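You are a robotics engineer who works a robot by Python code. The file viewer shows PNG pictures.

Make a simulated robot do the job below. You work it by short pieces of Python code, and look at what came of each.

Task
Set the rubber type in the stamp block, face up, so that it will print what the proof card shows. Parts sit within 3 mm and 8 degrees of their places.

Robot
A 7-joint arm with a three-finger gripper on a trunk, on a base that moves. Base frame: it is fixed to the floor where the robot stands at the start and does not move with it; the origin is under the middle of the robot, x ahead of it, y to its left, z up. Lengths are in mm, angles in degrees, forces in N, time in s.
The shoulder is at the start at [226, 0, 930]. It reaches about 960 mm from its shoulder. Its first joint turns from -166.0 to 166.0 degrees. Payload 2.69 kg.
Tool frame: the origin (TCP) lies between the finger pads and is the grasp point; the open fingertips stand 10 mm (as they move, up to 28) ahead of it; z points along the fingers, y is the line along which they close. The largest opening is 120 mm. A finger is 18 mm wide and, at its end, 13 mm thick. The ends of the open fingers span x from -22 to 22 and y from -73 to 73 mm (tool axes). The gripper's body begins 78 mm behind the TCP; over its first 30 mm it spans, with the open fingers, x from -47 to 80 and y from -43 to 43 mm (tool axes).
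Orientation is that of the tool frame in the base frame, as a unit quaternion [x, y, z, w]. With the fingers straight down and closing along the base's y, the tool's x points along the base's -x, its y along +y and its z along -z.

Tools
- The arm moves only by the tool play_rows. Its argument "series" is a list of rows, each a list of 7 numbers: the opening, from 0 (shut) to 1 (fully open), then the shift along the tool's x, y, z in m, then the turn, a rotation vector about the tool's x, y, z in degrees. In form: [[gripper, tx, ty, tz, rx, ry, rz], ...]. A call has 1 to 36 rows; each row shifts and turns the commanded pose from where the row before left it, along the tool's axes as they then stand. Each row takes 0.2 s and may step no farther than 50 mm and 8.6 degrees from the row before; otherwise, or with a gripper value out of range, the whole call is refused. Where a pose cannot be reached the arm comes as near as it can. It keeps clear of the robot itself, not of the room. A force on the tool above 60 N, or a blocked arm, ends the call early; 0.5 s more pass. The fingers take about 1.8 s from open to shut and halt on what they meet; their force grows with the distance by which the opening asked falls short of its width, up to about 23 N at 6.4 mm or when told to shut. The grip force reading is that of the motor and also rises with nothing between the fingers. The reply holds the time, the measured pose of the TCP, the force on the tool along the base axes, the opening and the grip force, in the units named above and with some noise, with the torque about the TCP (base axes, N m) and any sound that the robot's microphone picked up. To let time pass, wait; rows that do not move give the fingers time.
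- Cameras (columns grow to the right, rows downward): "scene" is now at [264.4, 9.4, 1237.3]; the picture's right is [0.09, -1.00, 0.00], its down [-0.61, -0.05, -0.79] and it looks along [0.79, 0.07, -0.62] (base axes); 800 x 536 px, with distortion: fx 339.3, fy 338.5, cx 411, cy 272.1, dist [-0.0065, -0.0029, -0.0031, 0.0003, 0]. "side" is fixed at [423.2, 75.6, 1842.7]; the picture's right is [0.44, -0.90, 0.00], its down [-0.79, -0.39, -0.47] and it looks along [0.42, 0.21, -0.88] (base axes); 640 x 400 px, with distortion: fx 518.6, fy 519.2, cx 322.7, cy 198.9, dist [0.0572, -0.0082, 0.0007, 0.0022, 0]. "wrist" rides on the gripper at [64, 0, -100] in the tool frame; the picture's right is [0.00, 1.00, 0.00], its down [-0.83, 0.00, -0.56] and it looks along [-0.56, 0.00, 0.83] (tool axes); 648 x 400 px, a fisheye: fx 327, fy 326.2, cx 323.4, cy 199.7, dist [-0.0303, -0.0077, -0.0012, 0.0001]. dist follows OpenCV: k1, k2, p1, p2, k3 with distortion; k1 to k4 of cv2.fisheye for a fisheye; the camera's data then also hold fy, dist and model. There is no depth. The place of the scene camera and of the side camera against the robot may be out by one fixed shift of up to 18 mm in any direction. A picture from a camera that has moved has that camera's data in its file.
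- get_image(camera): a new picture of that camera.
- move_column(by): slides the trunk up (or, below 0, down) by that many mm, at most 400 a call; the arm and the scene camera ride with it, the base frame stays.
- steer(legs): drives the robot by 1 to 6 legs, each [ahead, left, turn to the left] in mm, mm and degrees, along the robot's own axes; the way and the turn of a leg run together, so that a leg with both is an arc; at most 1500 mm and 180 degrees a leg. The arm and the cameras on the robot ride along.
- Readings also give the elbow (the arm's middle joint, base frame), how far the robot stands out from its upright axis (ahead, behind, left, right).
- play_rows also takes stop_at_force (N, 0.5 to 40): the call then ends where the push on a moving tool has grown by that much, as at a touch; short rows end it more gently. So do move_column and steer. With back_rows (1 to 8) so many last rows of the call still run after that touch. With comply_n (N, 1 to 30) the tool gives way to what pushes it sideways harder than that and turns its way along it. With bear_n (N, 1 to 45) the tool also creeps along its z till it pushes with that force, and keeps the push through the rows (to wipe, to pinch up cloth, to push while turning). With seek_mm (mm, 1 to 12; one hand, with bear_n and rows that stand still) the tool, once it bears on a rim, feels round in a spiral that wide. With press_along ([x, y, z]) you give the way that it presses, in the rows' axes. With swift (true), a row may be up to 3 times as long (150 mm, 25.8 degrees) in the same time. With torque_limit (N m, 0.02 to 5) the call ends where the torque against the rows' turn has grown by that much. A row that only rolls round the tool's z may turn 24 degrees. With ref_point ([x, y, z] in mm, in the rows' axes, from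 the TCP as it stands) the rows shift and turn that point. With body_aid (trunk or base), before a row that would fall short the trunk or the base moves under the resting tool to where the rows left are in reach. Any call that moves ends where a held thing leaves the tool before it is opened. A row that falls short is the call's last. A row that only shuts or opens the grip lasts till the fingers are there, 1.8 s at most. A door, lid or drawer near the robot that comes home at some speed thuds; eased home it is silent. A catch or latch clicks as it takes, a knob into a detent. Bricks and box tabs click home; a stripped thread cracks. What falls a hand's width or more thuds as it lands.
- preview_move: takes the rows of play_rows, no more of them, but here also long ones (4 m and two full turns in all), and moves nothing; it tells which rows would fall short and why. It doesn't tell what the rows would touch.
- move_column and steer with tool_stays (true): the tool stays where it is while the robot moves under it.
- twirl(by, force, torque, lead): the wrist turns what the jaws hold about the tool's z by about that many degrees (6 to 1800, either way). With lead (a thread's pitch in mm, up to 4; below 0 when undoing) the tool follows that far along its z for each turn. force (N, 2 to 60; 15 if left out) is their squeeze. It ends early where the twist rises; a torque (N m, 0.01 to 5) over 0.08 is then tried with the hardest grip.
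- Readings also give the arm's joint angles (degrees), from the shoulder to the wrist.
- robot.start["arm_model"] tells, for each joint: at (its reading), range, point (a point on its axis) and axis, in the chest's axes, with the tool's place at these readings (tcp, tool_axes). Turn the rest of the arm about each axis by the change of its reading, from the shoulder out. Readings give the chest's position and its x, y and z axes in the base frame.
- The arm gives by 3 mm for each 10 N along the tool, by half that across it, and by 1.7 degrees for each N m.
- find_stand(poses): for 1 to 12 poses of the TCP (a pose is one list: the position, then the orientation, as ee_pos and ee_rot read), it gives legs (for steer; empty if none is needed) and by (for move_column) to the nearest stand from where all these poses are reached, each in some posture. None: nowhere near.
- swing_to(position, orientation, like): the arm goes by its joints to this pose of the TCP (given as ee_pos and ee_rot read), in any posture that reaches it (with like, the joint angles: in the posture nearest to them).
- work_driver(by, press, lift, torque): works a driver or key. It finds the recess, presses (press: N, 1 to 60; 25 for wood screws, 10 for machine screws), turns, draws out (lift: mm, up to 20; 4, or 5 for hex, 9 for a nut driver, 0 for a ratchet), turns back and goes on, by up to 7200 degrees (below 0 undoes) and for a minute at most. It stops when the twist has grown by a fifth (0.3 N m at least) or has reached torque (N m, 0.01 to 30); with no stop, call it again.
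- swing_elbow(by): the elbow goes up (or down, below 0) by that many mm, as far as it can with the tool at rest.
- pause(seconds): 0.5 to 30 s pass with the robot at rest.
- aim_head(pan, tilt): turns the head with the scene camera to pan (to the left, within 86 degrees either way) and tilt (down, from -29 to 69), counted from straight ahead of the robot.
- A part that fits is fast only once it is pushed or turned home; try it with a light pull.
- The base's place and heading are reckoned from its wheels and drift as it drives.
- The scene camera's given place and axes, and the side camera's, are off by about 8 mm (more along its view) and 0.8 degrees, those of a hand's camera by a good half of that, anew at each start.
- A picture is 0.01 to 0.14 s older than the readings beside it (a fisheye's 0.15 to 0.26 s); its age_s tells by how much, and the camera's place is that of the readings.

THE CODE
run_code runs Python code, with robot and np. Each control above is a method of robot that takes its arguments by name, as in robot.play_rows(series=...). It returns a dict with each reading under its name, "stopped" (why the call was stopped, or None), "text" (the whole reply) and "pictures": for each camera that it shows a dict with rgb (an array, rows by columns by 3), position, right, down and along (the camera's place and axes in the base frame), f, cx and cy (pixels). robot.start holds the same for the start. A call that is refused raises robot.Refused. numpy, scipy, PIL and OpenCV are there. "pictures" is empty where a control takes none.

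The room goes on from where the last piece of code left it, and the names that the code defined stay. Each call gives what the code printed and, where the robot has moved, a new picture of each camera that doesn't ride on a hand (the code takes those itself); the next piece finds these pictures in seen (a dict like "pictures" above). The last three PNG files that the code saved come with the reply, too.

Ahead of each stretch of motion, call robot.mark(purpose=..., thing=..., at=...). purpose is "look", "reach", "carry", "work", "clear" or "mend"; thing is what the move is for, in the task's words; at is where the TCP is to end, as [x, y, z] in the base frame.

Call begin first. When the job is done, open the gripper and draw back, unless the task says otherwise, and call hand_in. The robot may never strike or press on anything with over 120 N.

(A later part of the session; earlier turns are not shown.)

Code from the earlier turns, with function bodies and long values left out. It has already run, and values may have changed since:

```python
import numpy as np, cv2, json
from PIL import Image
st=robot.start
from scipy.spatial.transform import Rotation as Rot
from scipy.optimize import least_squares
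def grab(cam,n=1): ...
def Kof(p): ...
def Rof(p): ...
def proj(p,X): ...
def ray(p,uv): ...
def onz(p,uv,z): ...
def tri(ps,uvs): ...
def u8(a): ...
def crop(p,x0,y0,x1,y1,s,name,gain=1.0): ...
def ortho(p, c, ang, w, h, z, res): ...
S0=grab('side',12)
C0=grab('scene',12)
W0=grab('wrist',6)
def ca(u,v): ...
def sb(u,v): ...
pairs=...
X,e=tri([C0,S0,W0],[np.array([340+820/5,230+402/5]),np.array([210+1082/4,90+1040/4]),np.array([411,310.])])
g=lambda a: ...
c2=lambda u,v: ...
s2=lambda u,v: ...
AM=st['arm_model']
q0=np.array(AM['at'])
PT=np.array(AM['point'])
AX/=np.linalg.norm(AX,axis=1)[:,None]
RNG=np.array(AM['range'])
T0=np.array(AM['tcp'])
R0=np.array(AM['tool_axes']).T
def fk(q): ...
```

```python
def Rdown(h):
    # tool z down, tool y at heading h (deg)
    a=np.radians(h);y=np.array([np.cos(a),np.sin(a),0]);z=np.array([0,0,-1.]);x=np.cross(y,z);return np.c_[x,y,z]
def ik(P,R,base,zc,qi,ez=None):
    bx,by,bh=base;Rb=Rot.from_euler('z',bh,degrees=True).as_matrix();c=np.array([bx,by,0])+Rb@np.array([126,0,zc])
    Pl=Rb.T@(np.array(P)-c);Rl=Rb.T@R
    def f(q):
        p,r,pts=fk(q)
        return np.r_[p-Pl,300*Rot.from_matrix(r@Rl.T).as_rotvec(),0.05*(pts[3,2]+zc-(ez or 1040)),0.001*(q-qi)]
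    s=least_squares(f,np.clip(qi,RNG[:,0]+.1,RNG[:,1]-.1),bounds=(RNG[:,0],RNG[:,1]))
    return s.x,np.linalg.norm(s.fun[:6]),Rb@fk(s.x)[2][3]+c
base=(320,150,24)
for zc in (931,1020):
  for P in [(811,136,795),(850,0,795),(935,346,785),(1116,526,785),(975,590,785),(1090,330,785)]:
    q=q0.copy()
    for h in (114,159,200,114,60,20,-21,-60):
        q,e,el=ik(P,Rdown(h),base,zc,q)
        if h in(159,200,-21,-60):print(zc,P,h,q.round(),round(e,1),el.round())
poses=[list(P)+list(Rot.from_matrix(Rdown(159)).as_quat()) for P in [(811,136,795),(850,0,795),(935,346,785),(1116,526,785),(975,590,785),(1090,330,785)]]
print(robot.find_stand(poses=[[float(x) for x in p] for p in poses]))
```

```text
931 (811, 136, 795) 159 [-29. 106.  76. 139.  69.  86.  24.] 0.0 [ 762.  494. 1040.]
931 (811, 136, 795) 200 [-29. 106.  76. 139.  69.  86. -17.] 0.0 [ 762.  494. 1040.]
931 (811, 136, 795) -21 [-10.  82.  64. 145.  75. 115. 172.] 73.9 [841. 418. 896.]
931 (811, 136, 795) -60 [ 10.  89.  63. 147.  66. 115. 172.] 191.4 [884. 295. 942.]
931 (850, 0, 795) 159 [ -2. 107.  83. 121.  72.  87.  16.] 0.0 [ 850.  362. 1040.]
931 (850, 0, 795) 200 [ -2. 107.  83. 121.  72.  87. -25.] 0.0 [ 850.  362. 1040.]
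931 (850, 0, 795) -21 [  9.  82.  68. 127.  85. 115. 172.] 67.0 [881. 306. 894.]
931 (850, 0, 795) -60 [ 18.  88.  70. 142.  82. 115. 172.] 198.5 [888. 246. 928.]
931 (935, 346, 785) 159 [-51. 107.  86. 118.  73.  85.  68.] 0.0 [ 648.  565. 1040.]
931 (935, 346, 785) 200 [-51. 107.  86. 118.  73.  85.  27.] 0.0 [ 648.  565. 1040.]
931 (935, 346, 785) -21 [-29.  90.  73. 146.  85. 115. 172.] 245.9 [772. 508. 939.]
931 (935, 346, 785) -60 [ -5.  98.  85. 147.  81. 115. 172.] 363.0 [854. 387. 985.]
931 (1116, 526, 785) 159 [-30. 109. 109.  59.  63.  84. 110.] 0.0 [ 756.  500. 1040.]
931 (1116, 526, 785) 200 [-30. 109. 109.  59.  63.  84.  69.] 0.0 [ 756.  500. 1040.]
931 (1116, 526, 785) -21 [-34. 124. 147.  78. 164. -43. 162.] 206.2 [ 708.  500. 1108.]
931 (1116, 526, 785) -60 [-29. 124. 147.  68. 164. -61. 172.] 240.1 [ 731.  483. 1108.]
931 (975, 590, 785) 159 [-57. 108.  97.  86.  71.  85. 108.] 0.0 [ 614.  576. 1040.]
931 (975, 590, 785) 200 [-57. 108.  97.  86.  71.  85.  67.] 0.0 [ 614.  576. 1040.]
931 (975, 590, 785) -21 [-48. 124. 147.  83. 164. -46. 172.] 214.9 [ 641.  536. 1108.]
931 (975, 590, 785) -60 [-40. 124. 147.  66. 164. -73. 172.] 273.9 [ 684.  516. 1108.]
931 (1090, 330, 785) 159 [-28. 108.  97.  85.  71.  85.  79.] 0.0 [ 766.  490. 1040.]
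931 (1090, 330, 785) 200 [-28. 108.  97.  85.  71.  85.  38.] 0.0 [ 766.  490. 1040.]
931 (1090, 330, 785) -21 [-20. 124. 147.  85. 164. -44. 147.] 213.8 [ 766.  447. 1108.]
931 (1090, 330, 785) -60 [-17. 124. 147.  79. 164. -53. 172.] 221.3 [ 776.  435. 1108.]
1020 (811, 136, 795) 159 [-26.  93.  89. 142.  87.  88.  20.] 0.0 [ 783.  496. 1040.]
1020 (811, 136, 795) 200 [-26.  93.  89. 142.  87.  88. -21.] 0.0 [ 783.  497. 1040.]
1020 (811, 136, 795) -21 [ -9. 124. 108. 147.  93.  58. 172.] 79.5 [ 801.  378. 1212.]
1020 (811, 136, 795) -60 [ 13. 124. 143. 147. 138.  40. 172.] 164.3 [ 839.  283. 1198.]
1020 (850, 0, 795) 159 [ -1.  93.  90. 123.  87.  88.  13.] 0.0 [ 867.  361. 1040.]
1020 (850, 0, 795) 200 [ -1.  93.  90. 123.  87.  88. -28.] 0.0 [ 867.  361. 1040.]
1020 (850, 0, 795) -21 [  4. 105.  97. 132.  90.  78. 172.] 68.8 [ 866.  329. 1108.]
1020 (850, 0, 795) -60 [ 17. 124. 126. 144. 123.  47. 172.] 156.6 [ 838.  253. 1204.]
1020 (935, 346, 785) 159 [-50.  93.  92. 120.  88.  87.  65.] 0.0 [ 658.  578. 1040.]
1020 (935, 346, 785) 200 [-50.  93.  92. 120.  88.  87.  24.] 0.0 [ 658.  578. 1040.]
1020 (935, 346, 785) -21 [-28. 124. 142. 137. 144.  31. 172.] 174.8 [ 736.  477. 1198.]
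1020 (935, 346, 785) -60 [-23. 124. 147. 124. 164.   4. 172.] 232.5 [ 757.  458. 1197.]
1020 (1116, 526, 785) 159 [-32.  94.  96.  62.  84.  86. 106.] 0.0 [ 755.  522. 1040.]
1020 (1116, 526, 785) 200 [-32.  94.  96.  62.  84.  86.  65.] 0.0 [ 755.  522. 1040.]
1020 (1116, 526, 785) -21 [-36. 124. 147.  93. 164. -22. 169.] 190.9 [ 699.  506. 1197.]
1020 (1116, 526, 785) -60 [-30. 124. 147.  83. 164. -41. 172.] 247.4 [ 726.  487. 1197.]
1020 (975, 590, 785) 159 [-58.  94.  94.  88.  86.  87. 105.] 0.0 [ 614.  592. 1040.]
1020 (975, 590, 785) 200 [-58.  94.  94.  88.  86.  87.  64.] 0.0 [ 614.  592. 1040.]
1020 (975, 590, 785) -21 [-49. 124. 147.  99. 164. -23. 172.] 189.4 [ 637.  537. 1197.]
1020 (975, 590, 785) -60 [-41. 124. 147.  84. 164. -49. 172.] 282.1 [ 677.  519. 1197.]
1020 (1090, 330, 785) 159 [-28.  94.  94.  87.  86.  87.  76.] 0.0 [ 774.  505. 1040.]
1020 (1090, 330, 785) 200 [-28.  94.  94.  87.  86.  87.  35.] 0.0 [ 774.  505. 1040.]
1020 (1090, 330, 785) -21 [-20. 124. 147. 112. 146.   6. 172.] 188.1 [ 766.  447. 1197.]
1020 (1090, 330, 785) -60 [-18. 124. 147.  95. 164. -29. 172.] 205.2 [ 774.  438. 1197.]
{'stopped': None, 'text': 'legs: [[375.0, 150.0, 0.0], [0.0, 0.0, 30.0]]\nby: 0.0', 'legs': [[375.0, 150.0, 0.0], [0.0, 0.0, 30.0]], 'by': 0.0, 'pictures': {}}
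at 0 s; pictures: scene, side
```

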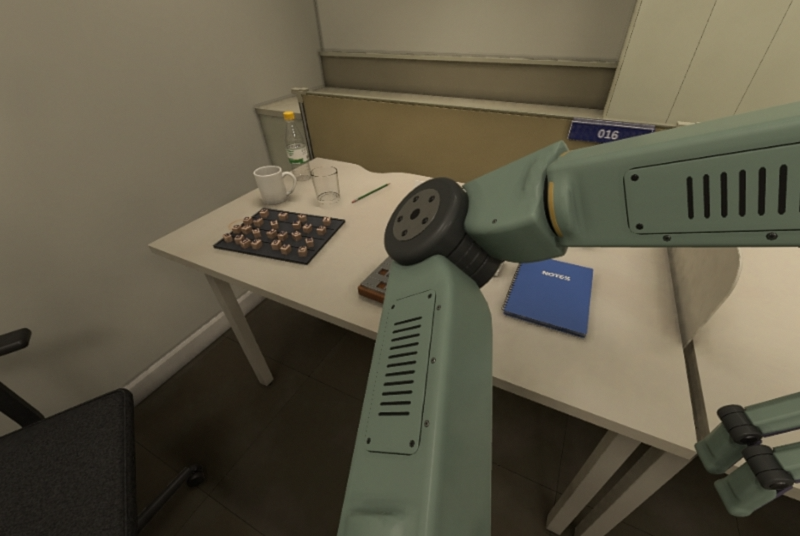

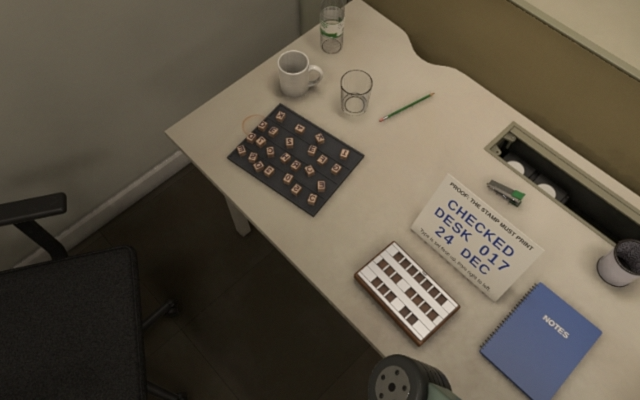

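```python
robot.mark(purpose="reach",thing="rubber type and stamp block",at=[778,104,976])
r=robot.steer(legs=[[336,70,29]])
print(r['text'])
LOG=[]
def shot(tag,n=4):
    p=grab('wrist',n); p['tag']=tag; LOG.append(p); return p
w=robot.get_image(camera='wrist');print(w['text'],w['taken'])
W1=shot('afterdrive',6)
crop(W1,0,0,648,400,2.4,'w.png')
```

```text
t: 2.5
ee_pos: [776.0, 100.6, 973.9]
ee_rot: [-0.246, 0.969, 0.0, 0.0]
wrist_force: [-0.3, 1.1, -0.5]
ft_torque: [0.0, -0.01, -0.02]
grip_width: 120.1
gripper_force: 0.1
joint angles: [-3.8, 104.1, 49.8, 119.9, 54.8, 114.9, 50.8]
elbow: [808.5, 419.6, 1041.0]
trunk travel left (down, up): [-507.0, 106.0]
robot x, y, heading: [302.9, 150.6, 28.6]
stands out: [645.0, 306.0, 306.0, 350.0]
chest position: [415.5, 208.9, 930.4]
chest axes: [[0.8785, 0.4777, -0.0002], [-0.4777, 0.8785, 0.0], [0.0002, 0.0001, 1.0]]
head pan, tilt: [5.0, 38.0]
taken
at 2 s; pictures: scene, side, w.png
```

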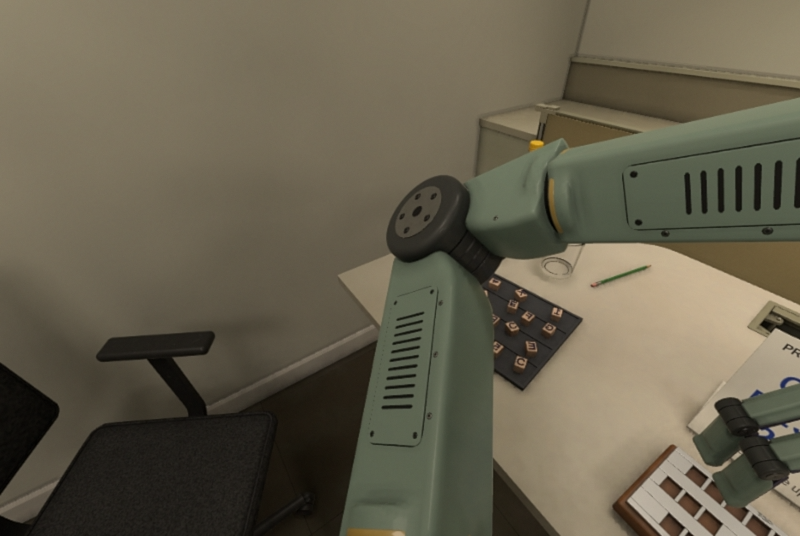

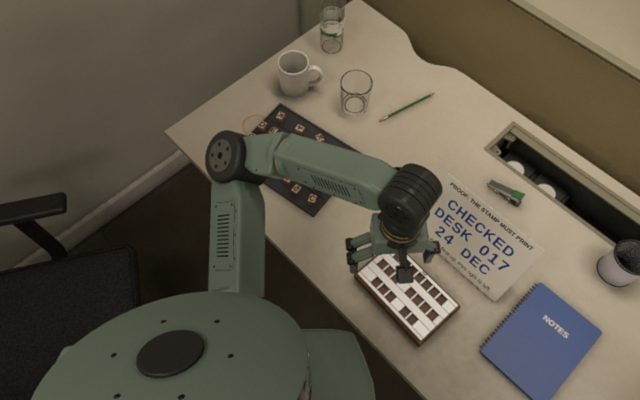

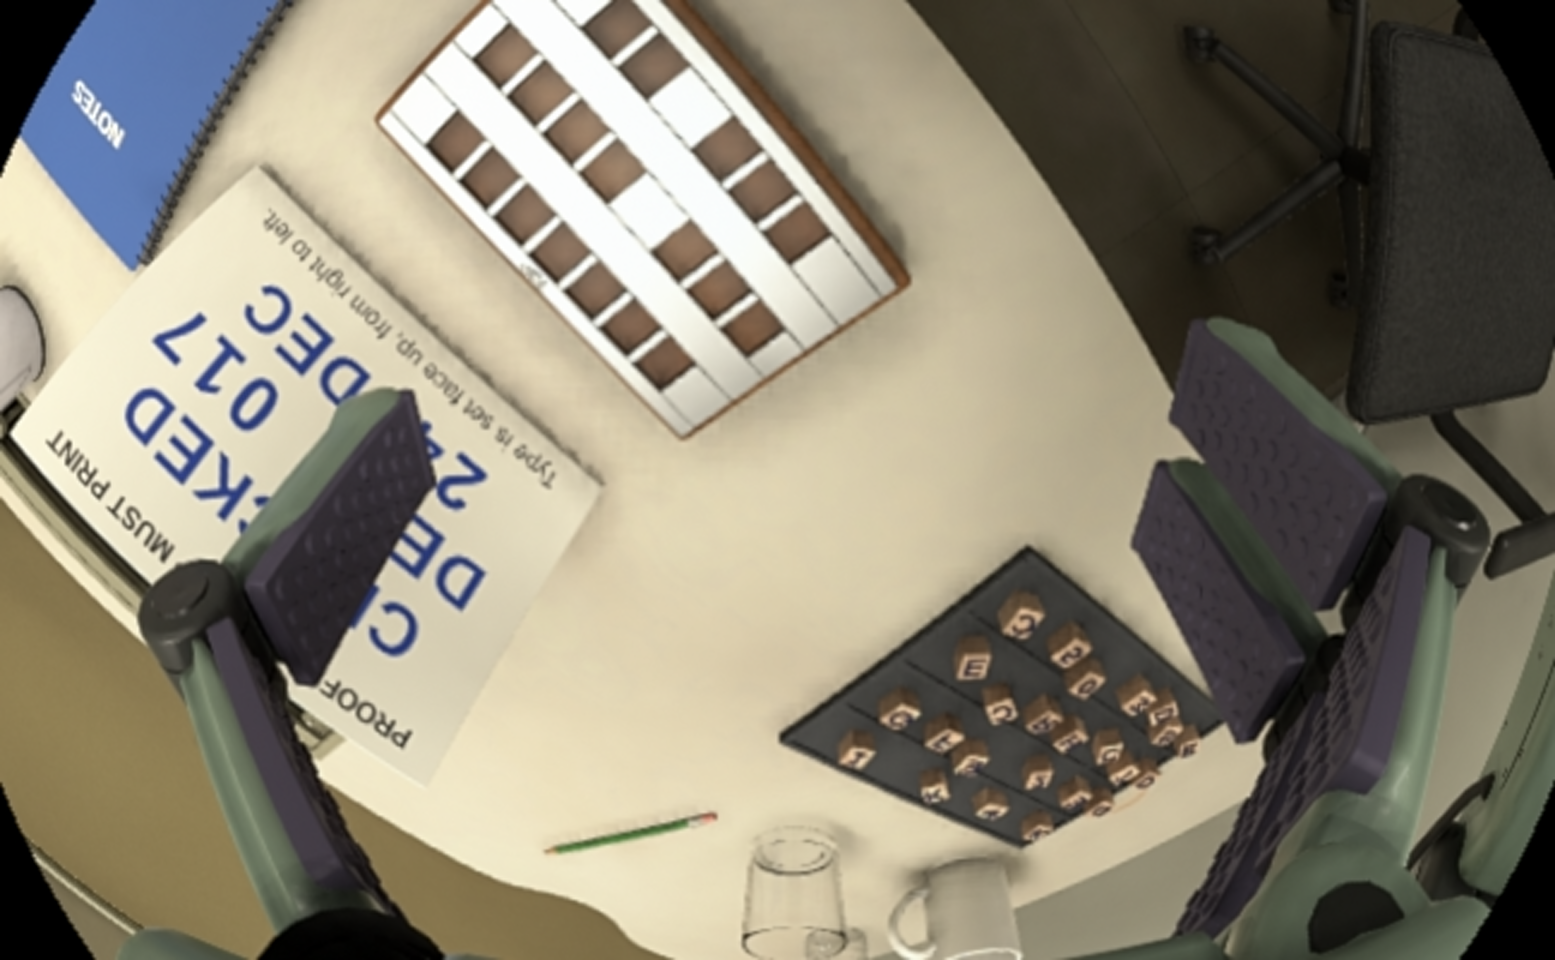

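```python
P=[robot.get_image(camera='wrist')['pictures']['wrist'] for i in range(8)]
for p in P: print(p['position'],p['right'],p['along'],p['age_s'])
def grab(cam,n=1):
    ps=[robot.get_image(camera=cam)['pictures'][cam] for i in range(n)]
    p=dict(ps[-1]); p['rgb']=np.mean([q['rgb'].astype(np.float32) for q in ps],0)
    for k in ('position','right','down','along'): p[k]=np.mean([q[k] for q in ps],0)
    return p
W1=grab('wrist',12);W1['tag']='afterdrive';LOG=[W1]
Image.fromarray(u8(ortho(W1,[835,65],-21,260,180,764,5))).save('a.png')
Image.fromarray(u8(ortho(W1,[1030,440],-10,320,260,765,4)*1.3)).save('b.png')
```

```text
[ 719.6   70.6 1075. ] [-4.806e-01  8.770e-01  4.000e-04] [ 0.4875  0.2674 -0.8312] 0.221
[ 719.6   70.6 1075. ] [-4.806e-01  8.770e-01  4.000e-04] [ 0.4875  0.2674 -0.8312] 0.221
[ 719.6   70.6 1075. ] [-4.806e-01  8.770e-01  4.000e-04] [ 0.4875  0.2674 -0.8312] 0.221
[ 719.6   70.6 1075. ] [-4.806e-01  8.770e-01  4.000e-04] [ 0.4875  0.2674 -0.8312] 0.221
[ 719.6   70.6 1075. ] [-4.806e-01  8.770e-01  4.000e-04] [ 0.4875  0.2674 -0.8312] 0.221
[ 719.6   70.6 1075. ] [-4.806e-01  8.770e-01  4.000e-04] [ 0.4875  0.2674 -0.8312] 0.221
[ 719.6   70.6 1075. ] [-4.806e-01  8.770e-01  4.000e-04] [ 0.4875  0.2674 -0.8312] 0.221
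[ 719.6   70.6 1075. ] [-4.806e-01  8.770e-01  4.000e-04] [ 0.4875  0.2674 -0.8312] 0.221
at 2 s; pictures: a.png, b.png
```

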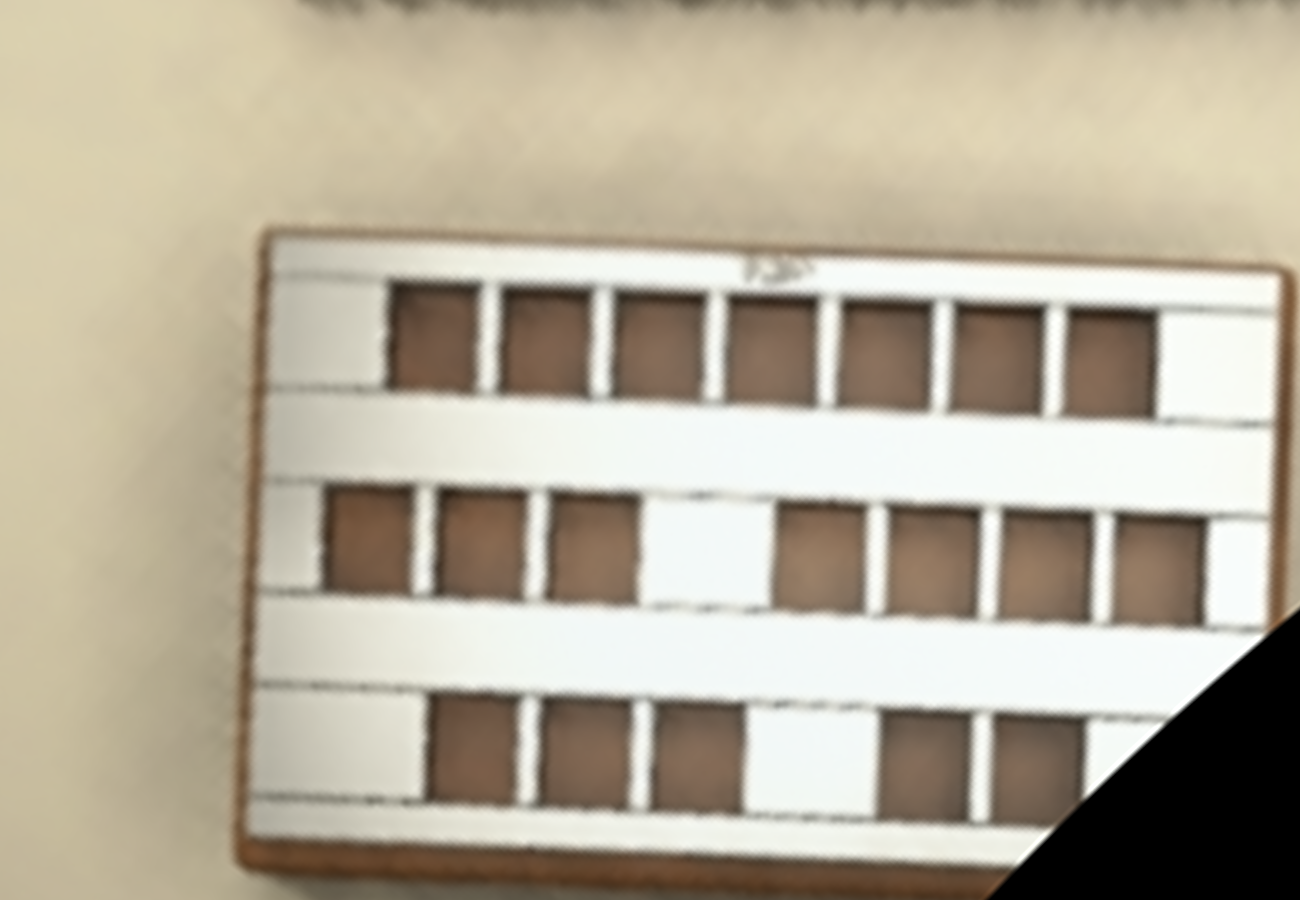

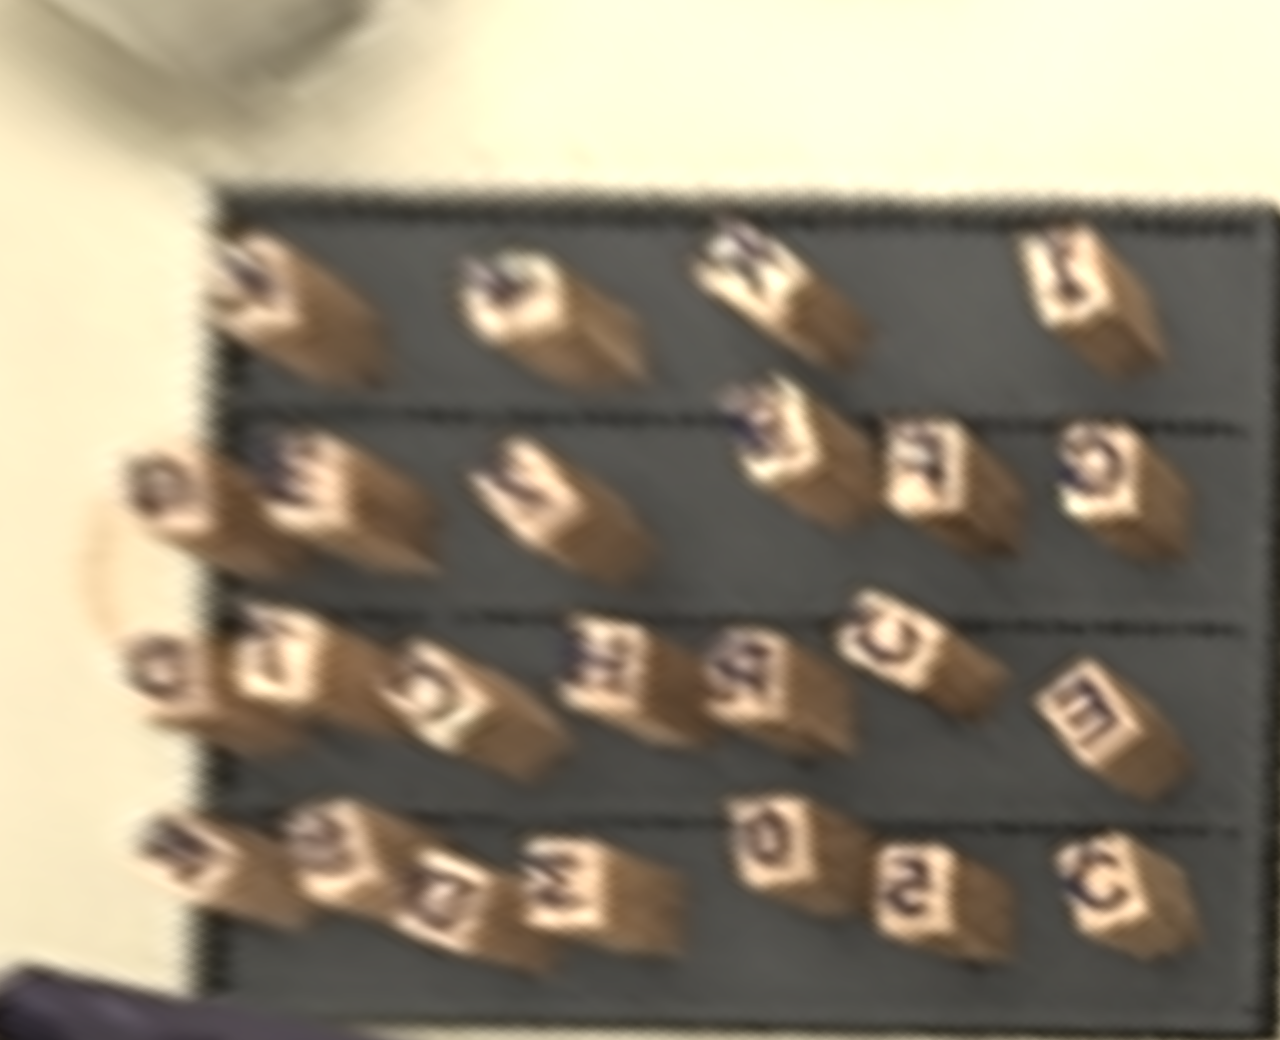

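```python
import time
from scipy.interpolate import CubicSpline
def head_of(R): return np.degrees(np.arctan2(R[1,1],R[0,1]))%360
class S: pass
G=S()
G.P=np.array(r['ee_pos'],float);G.R=Rot.from_quat(r['ee_rot']).as_matrix();G.g=1.0;G.h=head_of(G.R);G.last=r
def rows_from(poses):
    rows=[];P,R=G.P.copy(),G.R.copy()
    for (p,Rn,g) in poses:
        d=R.T@(np.asarray(p)-P)/1000;rv=np.degrees(Rot.from_matrix(R.T@Rn).as_rotvec())
        rows.append([float(np.clip(g,0,1))]+[float(x) for x in d]+[float(x) for x in rv]);P,R=np.asarray(p,float),Rn
    return rows
def chaikin(W,n=4):
    W=np.asarray(W,float)
    for i in range(n):
        Q=[W[0]]
        for j,(a,b) in enumerate(zip(W[:-1],W[1:])):
            if j>0: Q.append(.75*a+.25*b)
            if j<len(W)-2: Q.append(.25*a+.75*b)
        Q.append(W[-1]);W=np.array(Q)
    return W
def path(wps,vmax=44,wmax=8.2,acc=13):
    # wps: [x,y,z,heading,opening_mm]; starts from the commanded pose; rounded corners, eased ends
    W=np.array([[*G.P,G.h,G.g*120]]+[list(w) for w in wps],float)
    D=chaikin(W) if len(W)>2 else W
    seg=np.maximum(np.linalg.norm(np.diff(D[:,:3],axis=0),axis=1),np.abs(np.diff(D[:,3]))*vmax/wmax)+1e-6
    s=np.r_[0,np.cumsum(seg)];L=s[-1]
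    n=1
    while True:
        k=np.arange(n)+.5;v=np.minimum(vmax,acc*np.minimum(k,n-k)+1)
        if v.sum()>=L:break
        n+=1
    ss=np.cumsum(v)/v.sum()*L
    return np.array([[np.interp(x,s,D[:,j]) for j in range(5)] for x in ss])
def play(pts,**kw):
    poses=[(p[:3],Rdown(p[3]),p[4]/120) for p in pts]
    rows=rows_from(poses)
    r=robot.play_rows(series=rows,**kw)
    G.P=np.array(pts[-1][:3],float);G.h=float(pts[-1][3]);G.R=Rdown(G.h);G.g=pts[-1][4]/120;G.last=r
    return r
def brief(r):
    R=Rot.from_quat(r['ee_rot']).as_matrix()
    print('t',r['t'],'pos',r['ee_pos'],'h %.2f'%head_of(R),'tilt',np.degrees(R[:2,2]).round(2),'F',r['wrist_force'],'T',r['ft_torque'],'w',r['grip_width'],'gf',r['gripper_force'],'q',r['joint angles'],'elb',r['elbow'],'trunk',r['trunk travel left (down, up)'],'STOP' if r['stopped'] else '',r['stopped'] or '')
    ex=[l for l in r['text'].split('\n') if not l.startswith(('t:','ee_','wrist_f','ft_t','grip','joint','elbow','trunk','robot x','stands','chest','head'))]
    if ex: print('   ',ex)
def shot(tag,n=6):
    p=grab('wrist',n); p['tag']=tag; p['r']={k:v for k,v in G.last.items() if k!='pictures'}; p['cmd']=(G.P.copy(),G.h); LOG.append(p); return p
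W1['r']={k:v for k,v in r.items() if k!='pictures'};W1['cmd']=(G.P.copy(),G.h)
pts=path([[978,345,890,198,120]])
print(len(pts))
print(robot.preview_move(series=rows_from([(p[:3],Rdown(p[3]),p[4]/120) for p in pts]))['text'])
robot.mark(purpose="reach",thing="rubber type E",at=[978,345,890])
r=play(pts);brief(r)
W2=shot('over1',10)
print(W2['position'])
crop(W2,0,0,648,400,2.4,'w.png')
Image.fromarray(u8(ortho(W2,[1030,445],-10,320,260,768,4.5)*1.1)).save('b.png')
```

```text
13
every row is in reach
t 6.0 pos [978.2, 343.7, 891.0] h 197.98 tilt [-0.13 -0.19] F [0.8, 0.2, -0.4] T [0.0, -0.02, 0.02] w 120.1 gf 0.0 q [-34.3, 107.1, 75.3, 98.8, 70.3, 101.2, 31.8] elb [688.5, 546.7, 1050.1] trunk [-507.0, 106.0]  
[998.2 284.3 992.5]
at 6 s; pictures: scene, side, w.png, b.png
```

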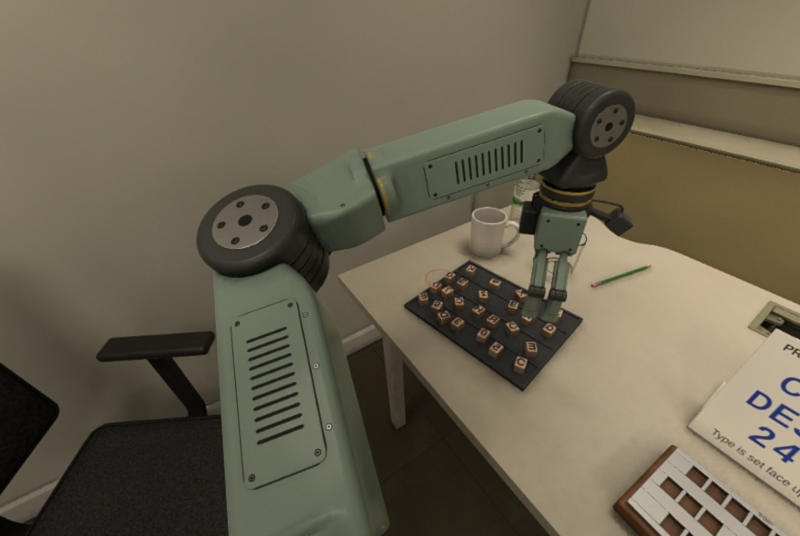

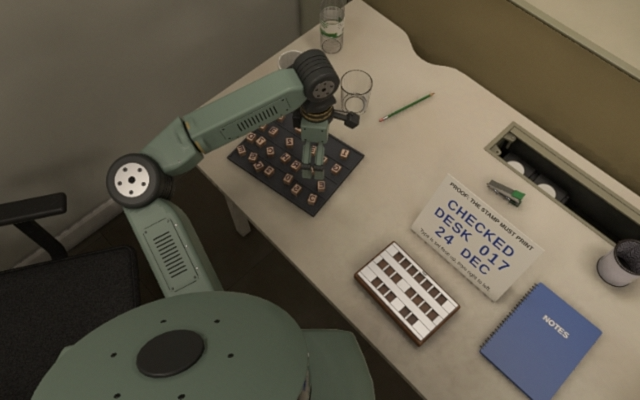

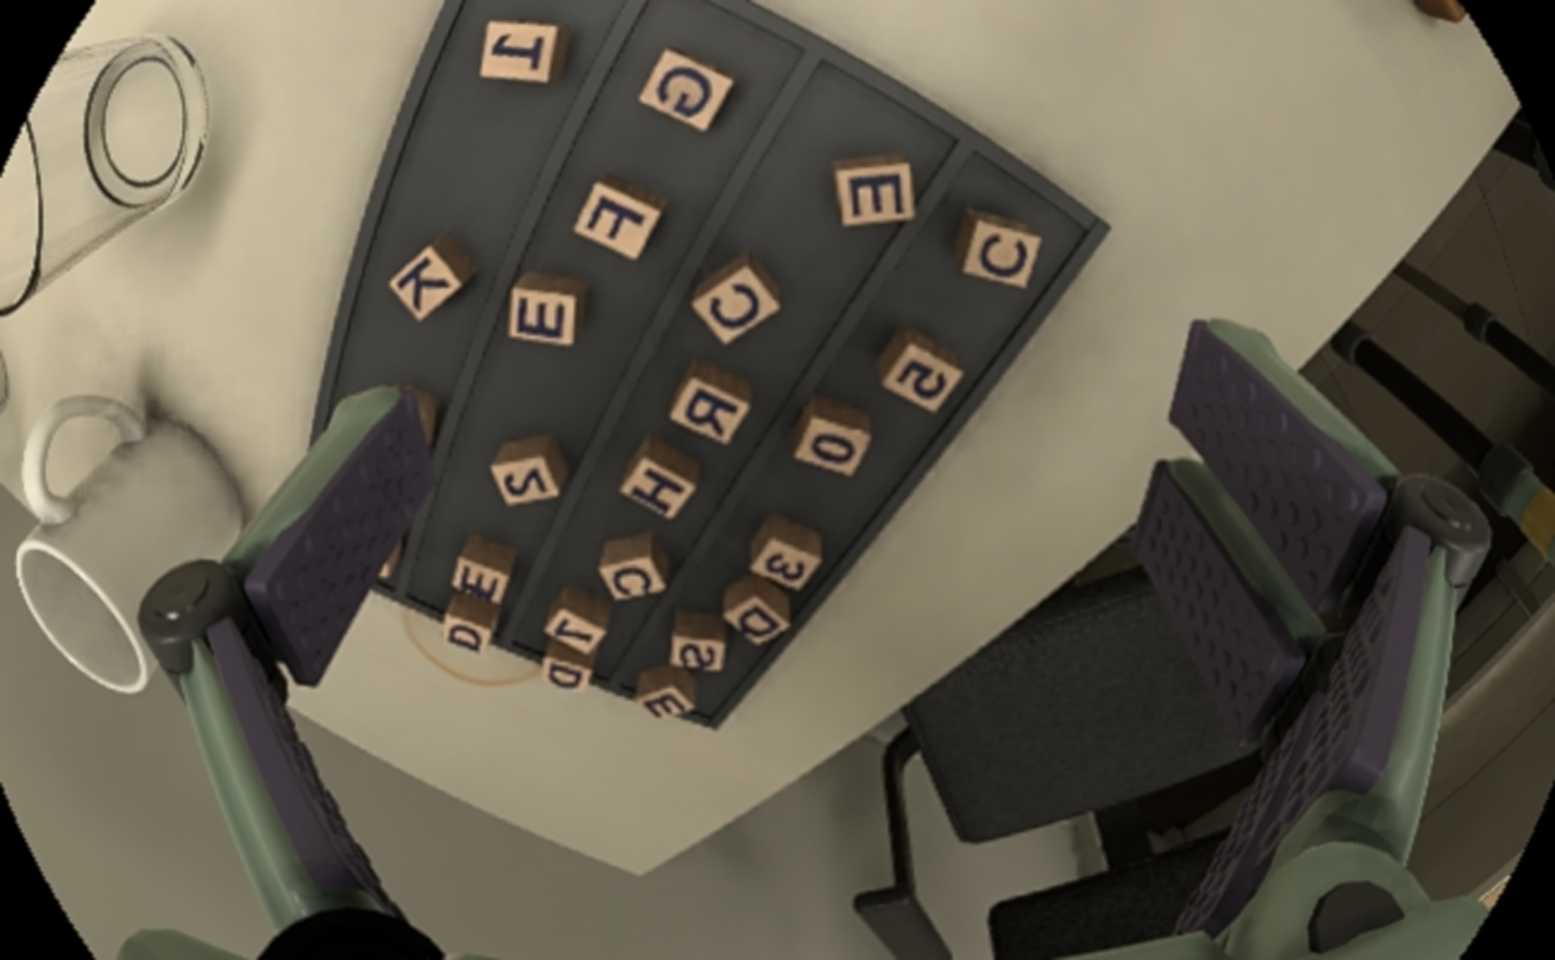

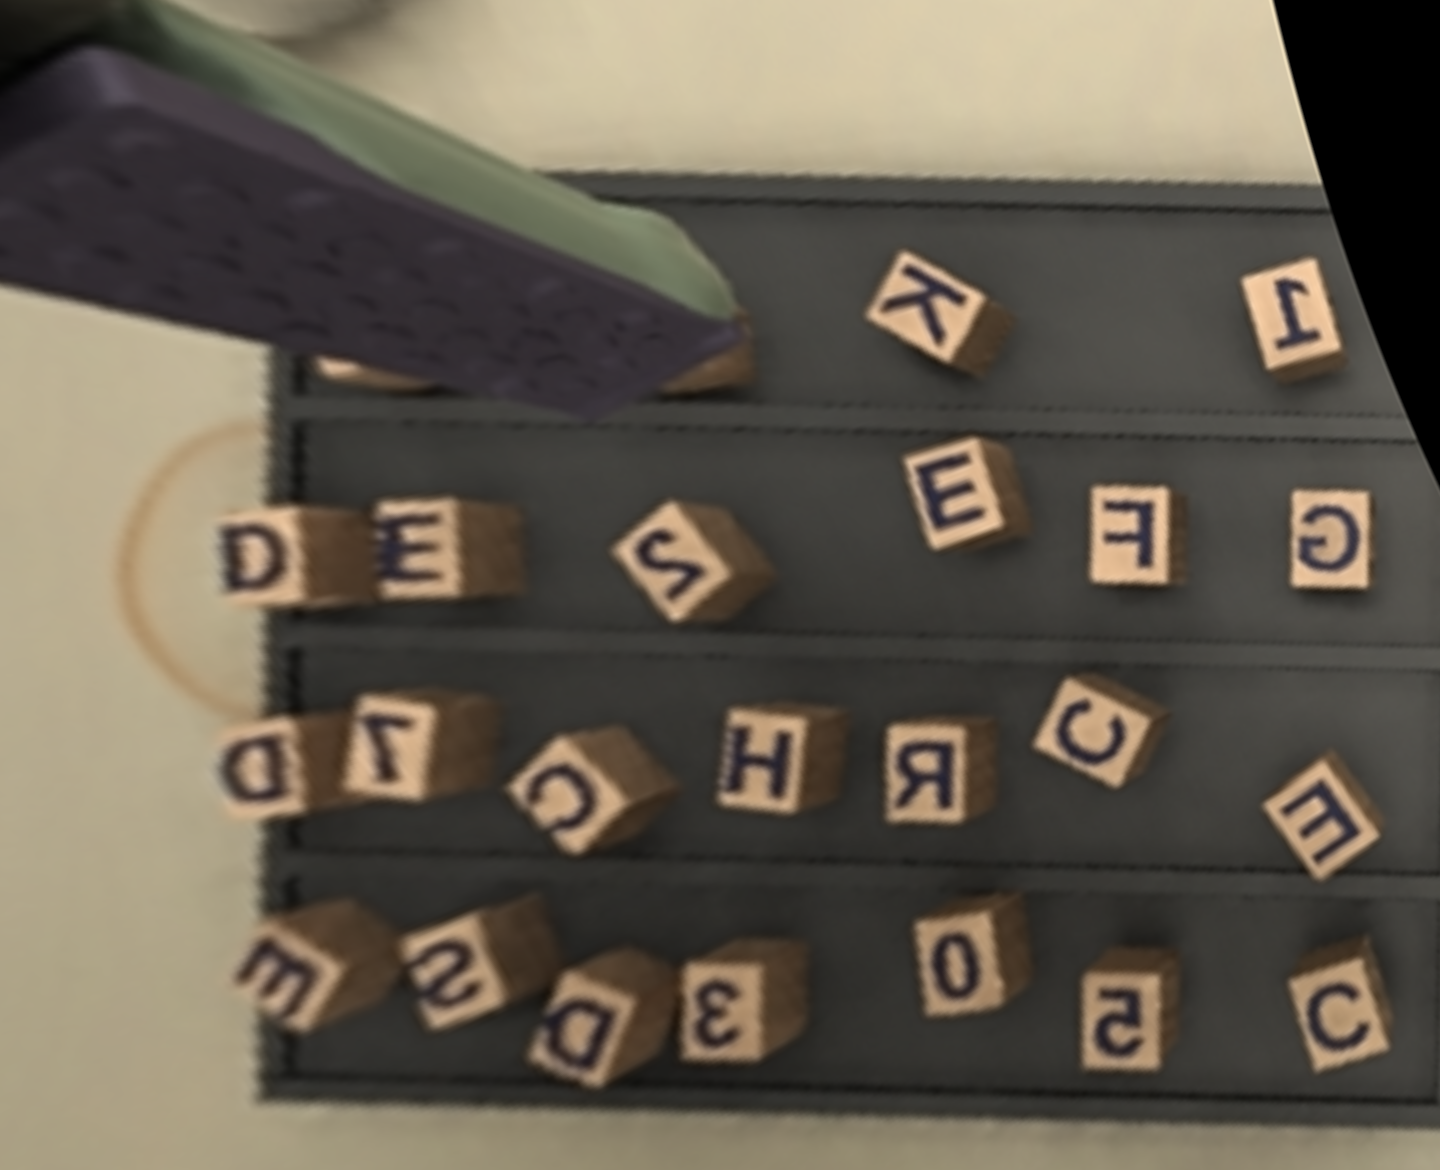

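```python
# given mount of the camera in the tool frame, from readings
for p in LOG:
    R=Rot.from_quat(p['r']['ee_rot']).as_matrix();P=np.array(p['r']['ee_pos'])
    print(R.T@(p['position']-P),(Rof(p)@R).round(4))
a=np.radians(33.78)
MR=np.array([[0,1,0],[-np.cos(a),0,-np.sin(a)],[-np.sin(a),0,np.cos(a)]]);MP=np.array([64,0,-100.])
tc=dict(W2);tc.update(position=MP,right=MR[0],down=MR[1],along=MR[2])
FP=np.array([[9,-60,10],[-9,-60,10],[22,60,10],[4,60,10],[-4,60,10],[-22,60,10.]])
print(proj(tc,FP))
def overlay(p,polys,x0,y0,x1,y1,s,name=None,gain=1.0,pts=None,gam=1.0):
    im=u8(255*(np.clip(cv2.resize(p['rgb'][y0:y1,x0:x1].astype(np.float32)*gain,None,fx=s,fy=s,interpolation=cv2.INTER_CUBIC),0,255)/255)**gam).copy()
    for pl,col in polys:
        q=((np.asarray(pl)-[x0,y0]+.5)*s-.5)
        cv2.polylines(im,[np.round(q*16).astype(np.int32)],False,col,1,cv2.LINE_AA,4)
    if pts is not None:
        for q in (np.asarray(pts)-[x0,y0]+.5)*s-.5: cv2.circle(im,(int(q[0]*16),int(q[1]*16)),48,(255,0,0),1,cv2.LINE_AA,4)
    if name: Image.fromarray(im).save(name)
    return im
overlay(W2,[],50,140,210,310,6,'a.png',1.3,proj(tc,FP),0.7)
overlay(W2,[],455,120,625,320,6,'b.png',1.3,proj(tc,FP),0.7)
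```

```text
[  63.88014732    0.53551728 -101.1       ] [[ 4.100e-03  1.000e+00 -3.000e-04]
 [-8.312e-01  3.200e-03 -5.560e-01]
 [-5.560e-01  2.500e-03  8.312e-01]]
[  62.9113509    -0.36040327 -101.35404302] [[ 4.300e-03  1.000e+00  2.100e-03]
 [-8.313e-01  4.800e-03 -5.558e-01]
 [-5.558e-01  7.000e-04  8.313e-01]]
[[175.65837752 161.75996247]
 [184.71588127 198.58270758]
 [477.37779366 132.49669407]
 [468.65423737 172.43512651]
 [464.62046037 188.80458567]
 [455.51649348 222.37009767]]
at 6 s; pictures: a.png, b.png
```

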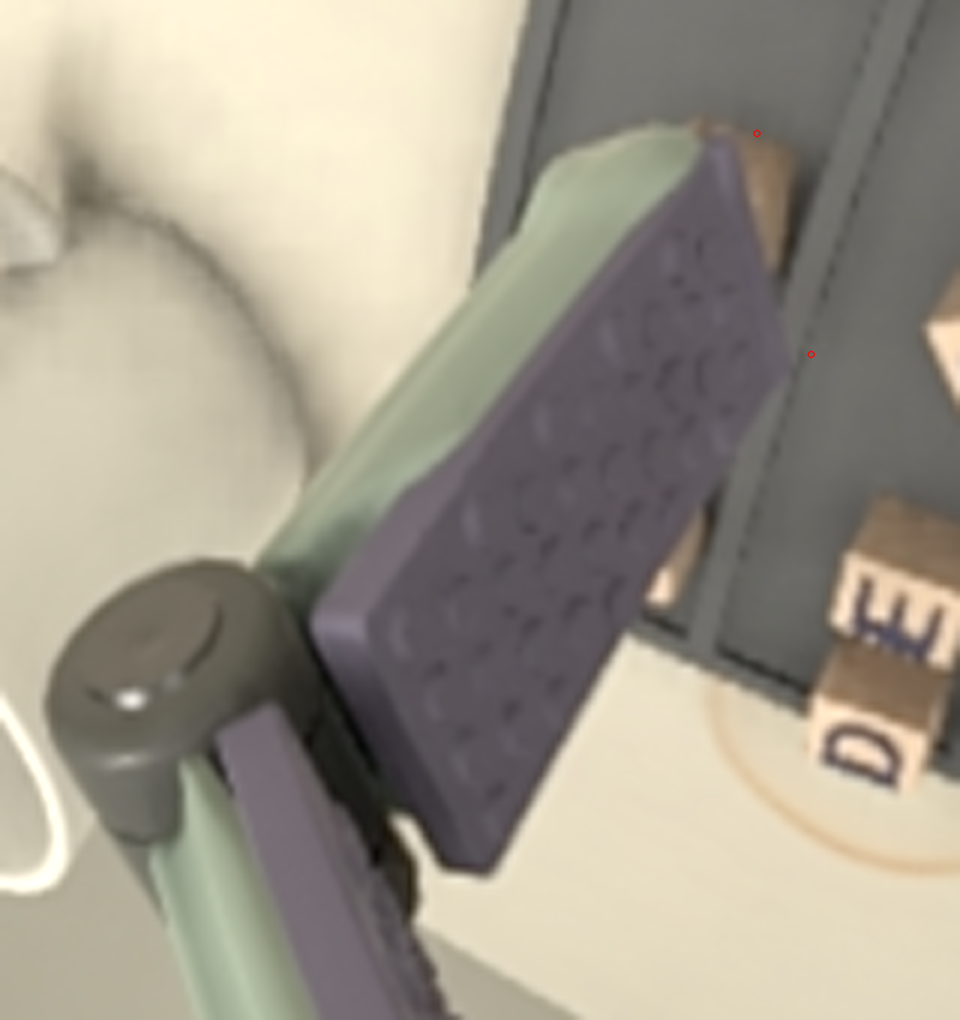

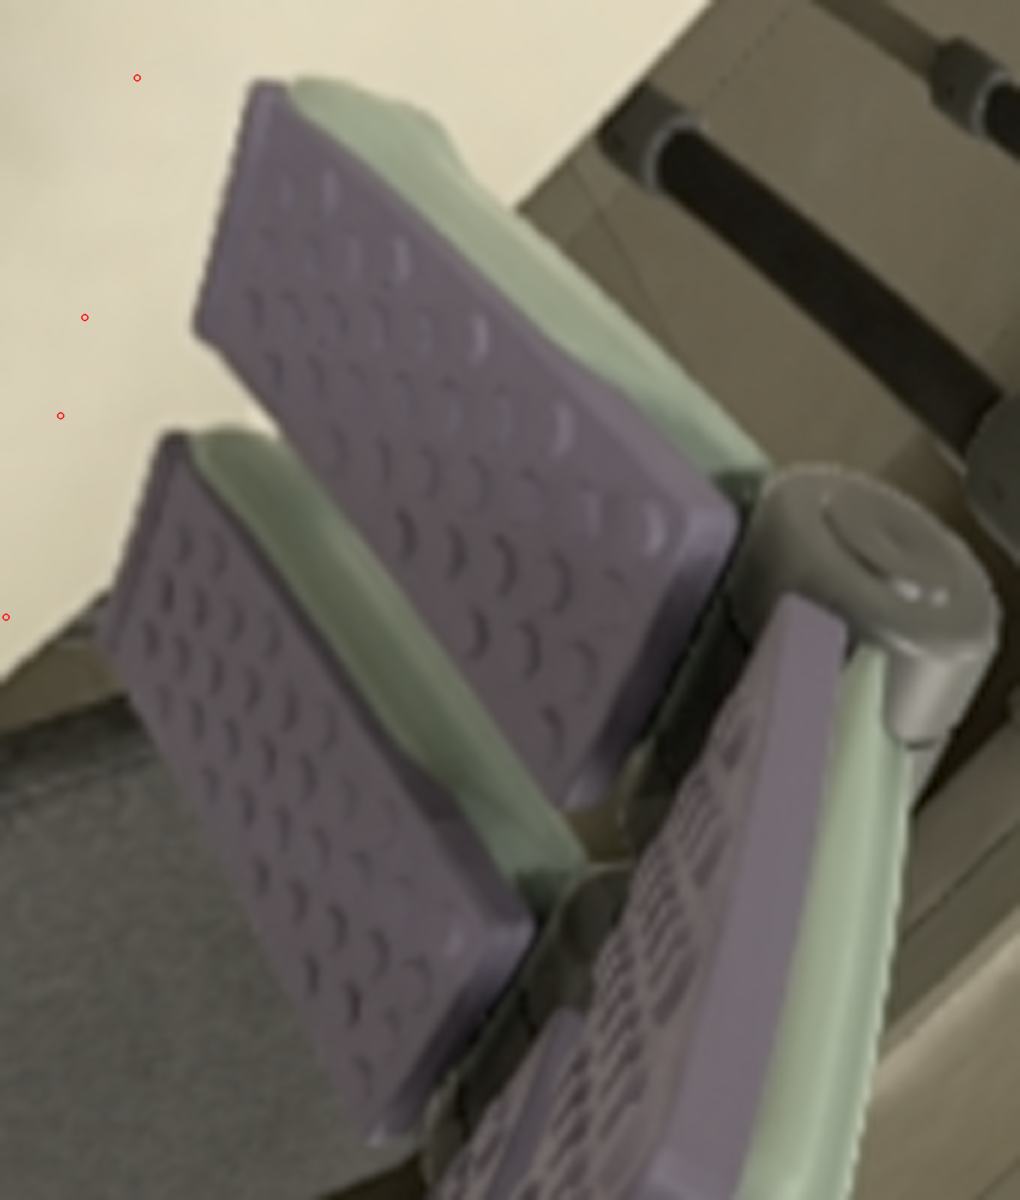

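```python
FO=np.array([[172.1,162.9],[181.6,200.9],[496.6,132.9],[486.6,174.3],[481.6,191.8],[470.4,225.8]])
def toolcam(x):
    c=dict(W2);R=Rot.from_rotvec(np.radians(x[3:6])).as_matrix();M=MR@R.T
    c.update(position=MP+x[:3],right=M[0],down=M[1],along=M[2]);return c
def f(x): return np.r_[(proj(toolcam(x),FP)-FO).ravel()/0.7,x[:3]/5,x[3:]/0.4]
s=least_squares(f,np.zeros(6));print(s.x.round(2),(s.fun[:12]*.7).round(1));XM=s.x.copy()
# given camera frame -> tool frame
GR=Rot.from_rotvec(np.radians([0,0,-0.24])).as_matrix()
MRg=np.array([[.0042,1,0.0005],[-.8312,.0038,-.556],[-.556,.0019,.8312]]);u_,s_,v_=np.linalg.svd(MRg);MRg=u_@v_
def toolpose(p):
    R=Rof(p).T@MRg; return p['position']-R@MP,R
def cam_at(P,R,x=None):
    x=XM if x is None else x
    c=toolcam(x);M=Rof(c)@R.T
    c.update(position=P+R@c['position'],right=M[0],down=M[1],along=M[2]);return c
def fixed(p,x=None):
    c=cam_at(*toolpose(p),x);c['rgb']=p['rgb'];return c
def o2w(u,v,c=(1030,445),ang=-10,W=1440,H=1170,res=4.5):
    a=np.radians(ang);up=np.array([np.cos(a),np.sin(a)]);rt=np.array([np.sin(a),-np.cos(a)])
    return np.array(c)+(u-W/2)/res*rt-(v-H/2)/res*up
init={'Kb':(932,306,60),'1':(1293,318,17),'G':(1331,540,0),'F':(1130,535,0),'Eb':(953,492,197),'2':(672,560,40),'Ea':(415,548,2),'Da':(260,555,182),
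'Db':(260,768,7),'7':(388,745,-5),'Ca':(570,793,45),'H':(763,760,-3),'R':(927,773,0),'Cb':(1090,732,242),'Ec':(1323,818,39),
'Ed':(290,975,55),'S':(452,970,27),'Dc':(577,1033,-20),'3':(722,1010,0),'0':(956,963,8),'5':(1122,1020,0),'Cc':(1340,1012,197)}
PX={k:proj(W2,np.r_[o2w(u,v),768])[0] for k,(u,v,a) in init.items()}
# same pieces in the first picture (ortho 4 px/mm at z 765)
i1={'1':(1062,275),'G':(1100,470),'F':(925,468),'Ec':(1090,715),'Cc':(1100,880),'5':(915,890),'0':(772,843),'Cb':(892,640),'R':(755,675),'3':(570,885)}
PX1={k:proj(W1,np.r_[o2w(u,v,(1030,440),-10,1280,1040,4),765])[0] for k,(u,v) in i1.items()}
for k in PX1:
    print(k,tri([fixed(W1),fixed(W2)],[PX1[k],PX[k]]),tri([W1,W2],[PX1[k],PX[k]])[1])
```

```text
[-3.73 -3.5   9.29 -0.05 -0.34 -0.09] [-0.1 -0.8  0.5  0.8  0.  -0.7 -0.4  0.1 -0.2 -0.2  0.1  1. ]
1 (array([1063.85178541,  313.49095303,  771.59897157]), [array([-0.1,  0. ]), array([0.1, 0.1])]) [array([-2.8,  0.7]), array([3. , 5.4])]
G (array([1016.99865338,  313.74350917,  770.49241323]), [array([ 0.1, -0. ]), array([-0.1, -0.3])]) [array([-2.7,  0.3]), array([2.2, 5.3])]
F (array([1025.49380472,  355.4618974 ,  770.15513155]), [array([0.1, 0. ]), array([-0.1, -0.2])]) [array([-2.5, -0. ]), array([1.8, 5. ])]
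Ec (array([959.45934211, 325.96780116, 770.57390572]), [array([-0., -0.]), array([0. , 0.1])]) [array([-2.8, -0.2]), array([1.6, 5.5])]
Cc (array([919.08296088, 329.34550435, 771.90384477]), [array([0., 0.]), array([-0., -0.])]) [array([-2.7, -0.4]), array([1.2, 5. ])]
5 (array([925.26106367, 374.80086365, 770.94312002]), [array([0.2, 0.1]), array([-0.1, -0.4])]) [array([-2. , -0.5]), array([0.8, 3.9])]
0 (array([943.03008566, 407.51924022, 770.30814258]), [array([0.2, 0.1]), array([-0.1, -0.4])]) [array([-1.7, -0.6]), array([0.6, 3.5])]
Cb (array([986.17624383, 370.95881281, 769.99694863]), [array([0.3, 0. ]), array([-0.2, -0.6])]) [array([-2.1, -0.3]), array([1.2, 4.3])]
R (array([983.9587273 , 405.97348779, 769.86121037]), [array([0.6, 0.2]), array([-0.3, -1.3])]) [array([-1.4, -0.4]), array([0.6, 2.9])]
3 (array([941.97669827, 457.94708021, 770.17252181]), [array([0.3, 0.2]), array([-0.1, -0.7])]) [array([-1.1, -0.5]), array([0.3, 2.4])]
at 6 s; pictures: none, as the robot has not moved
```

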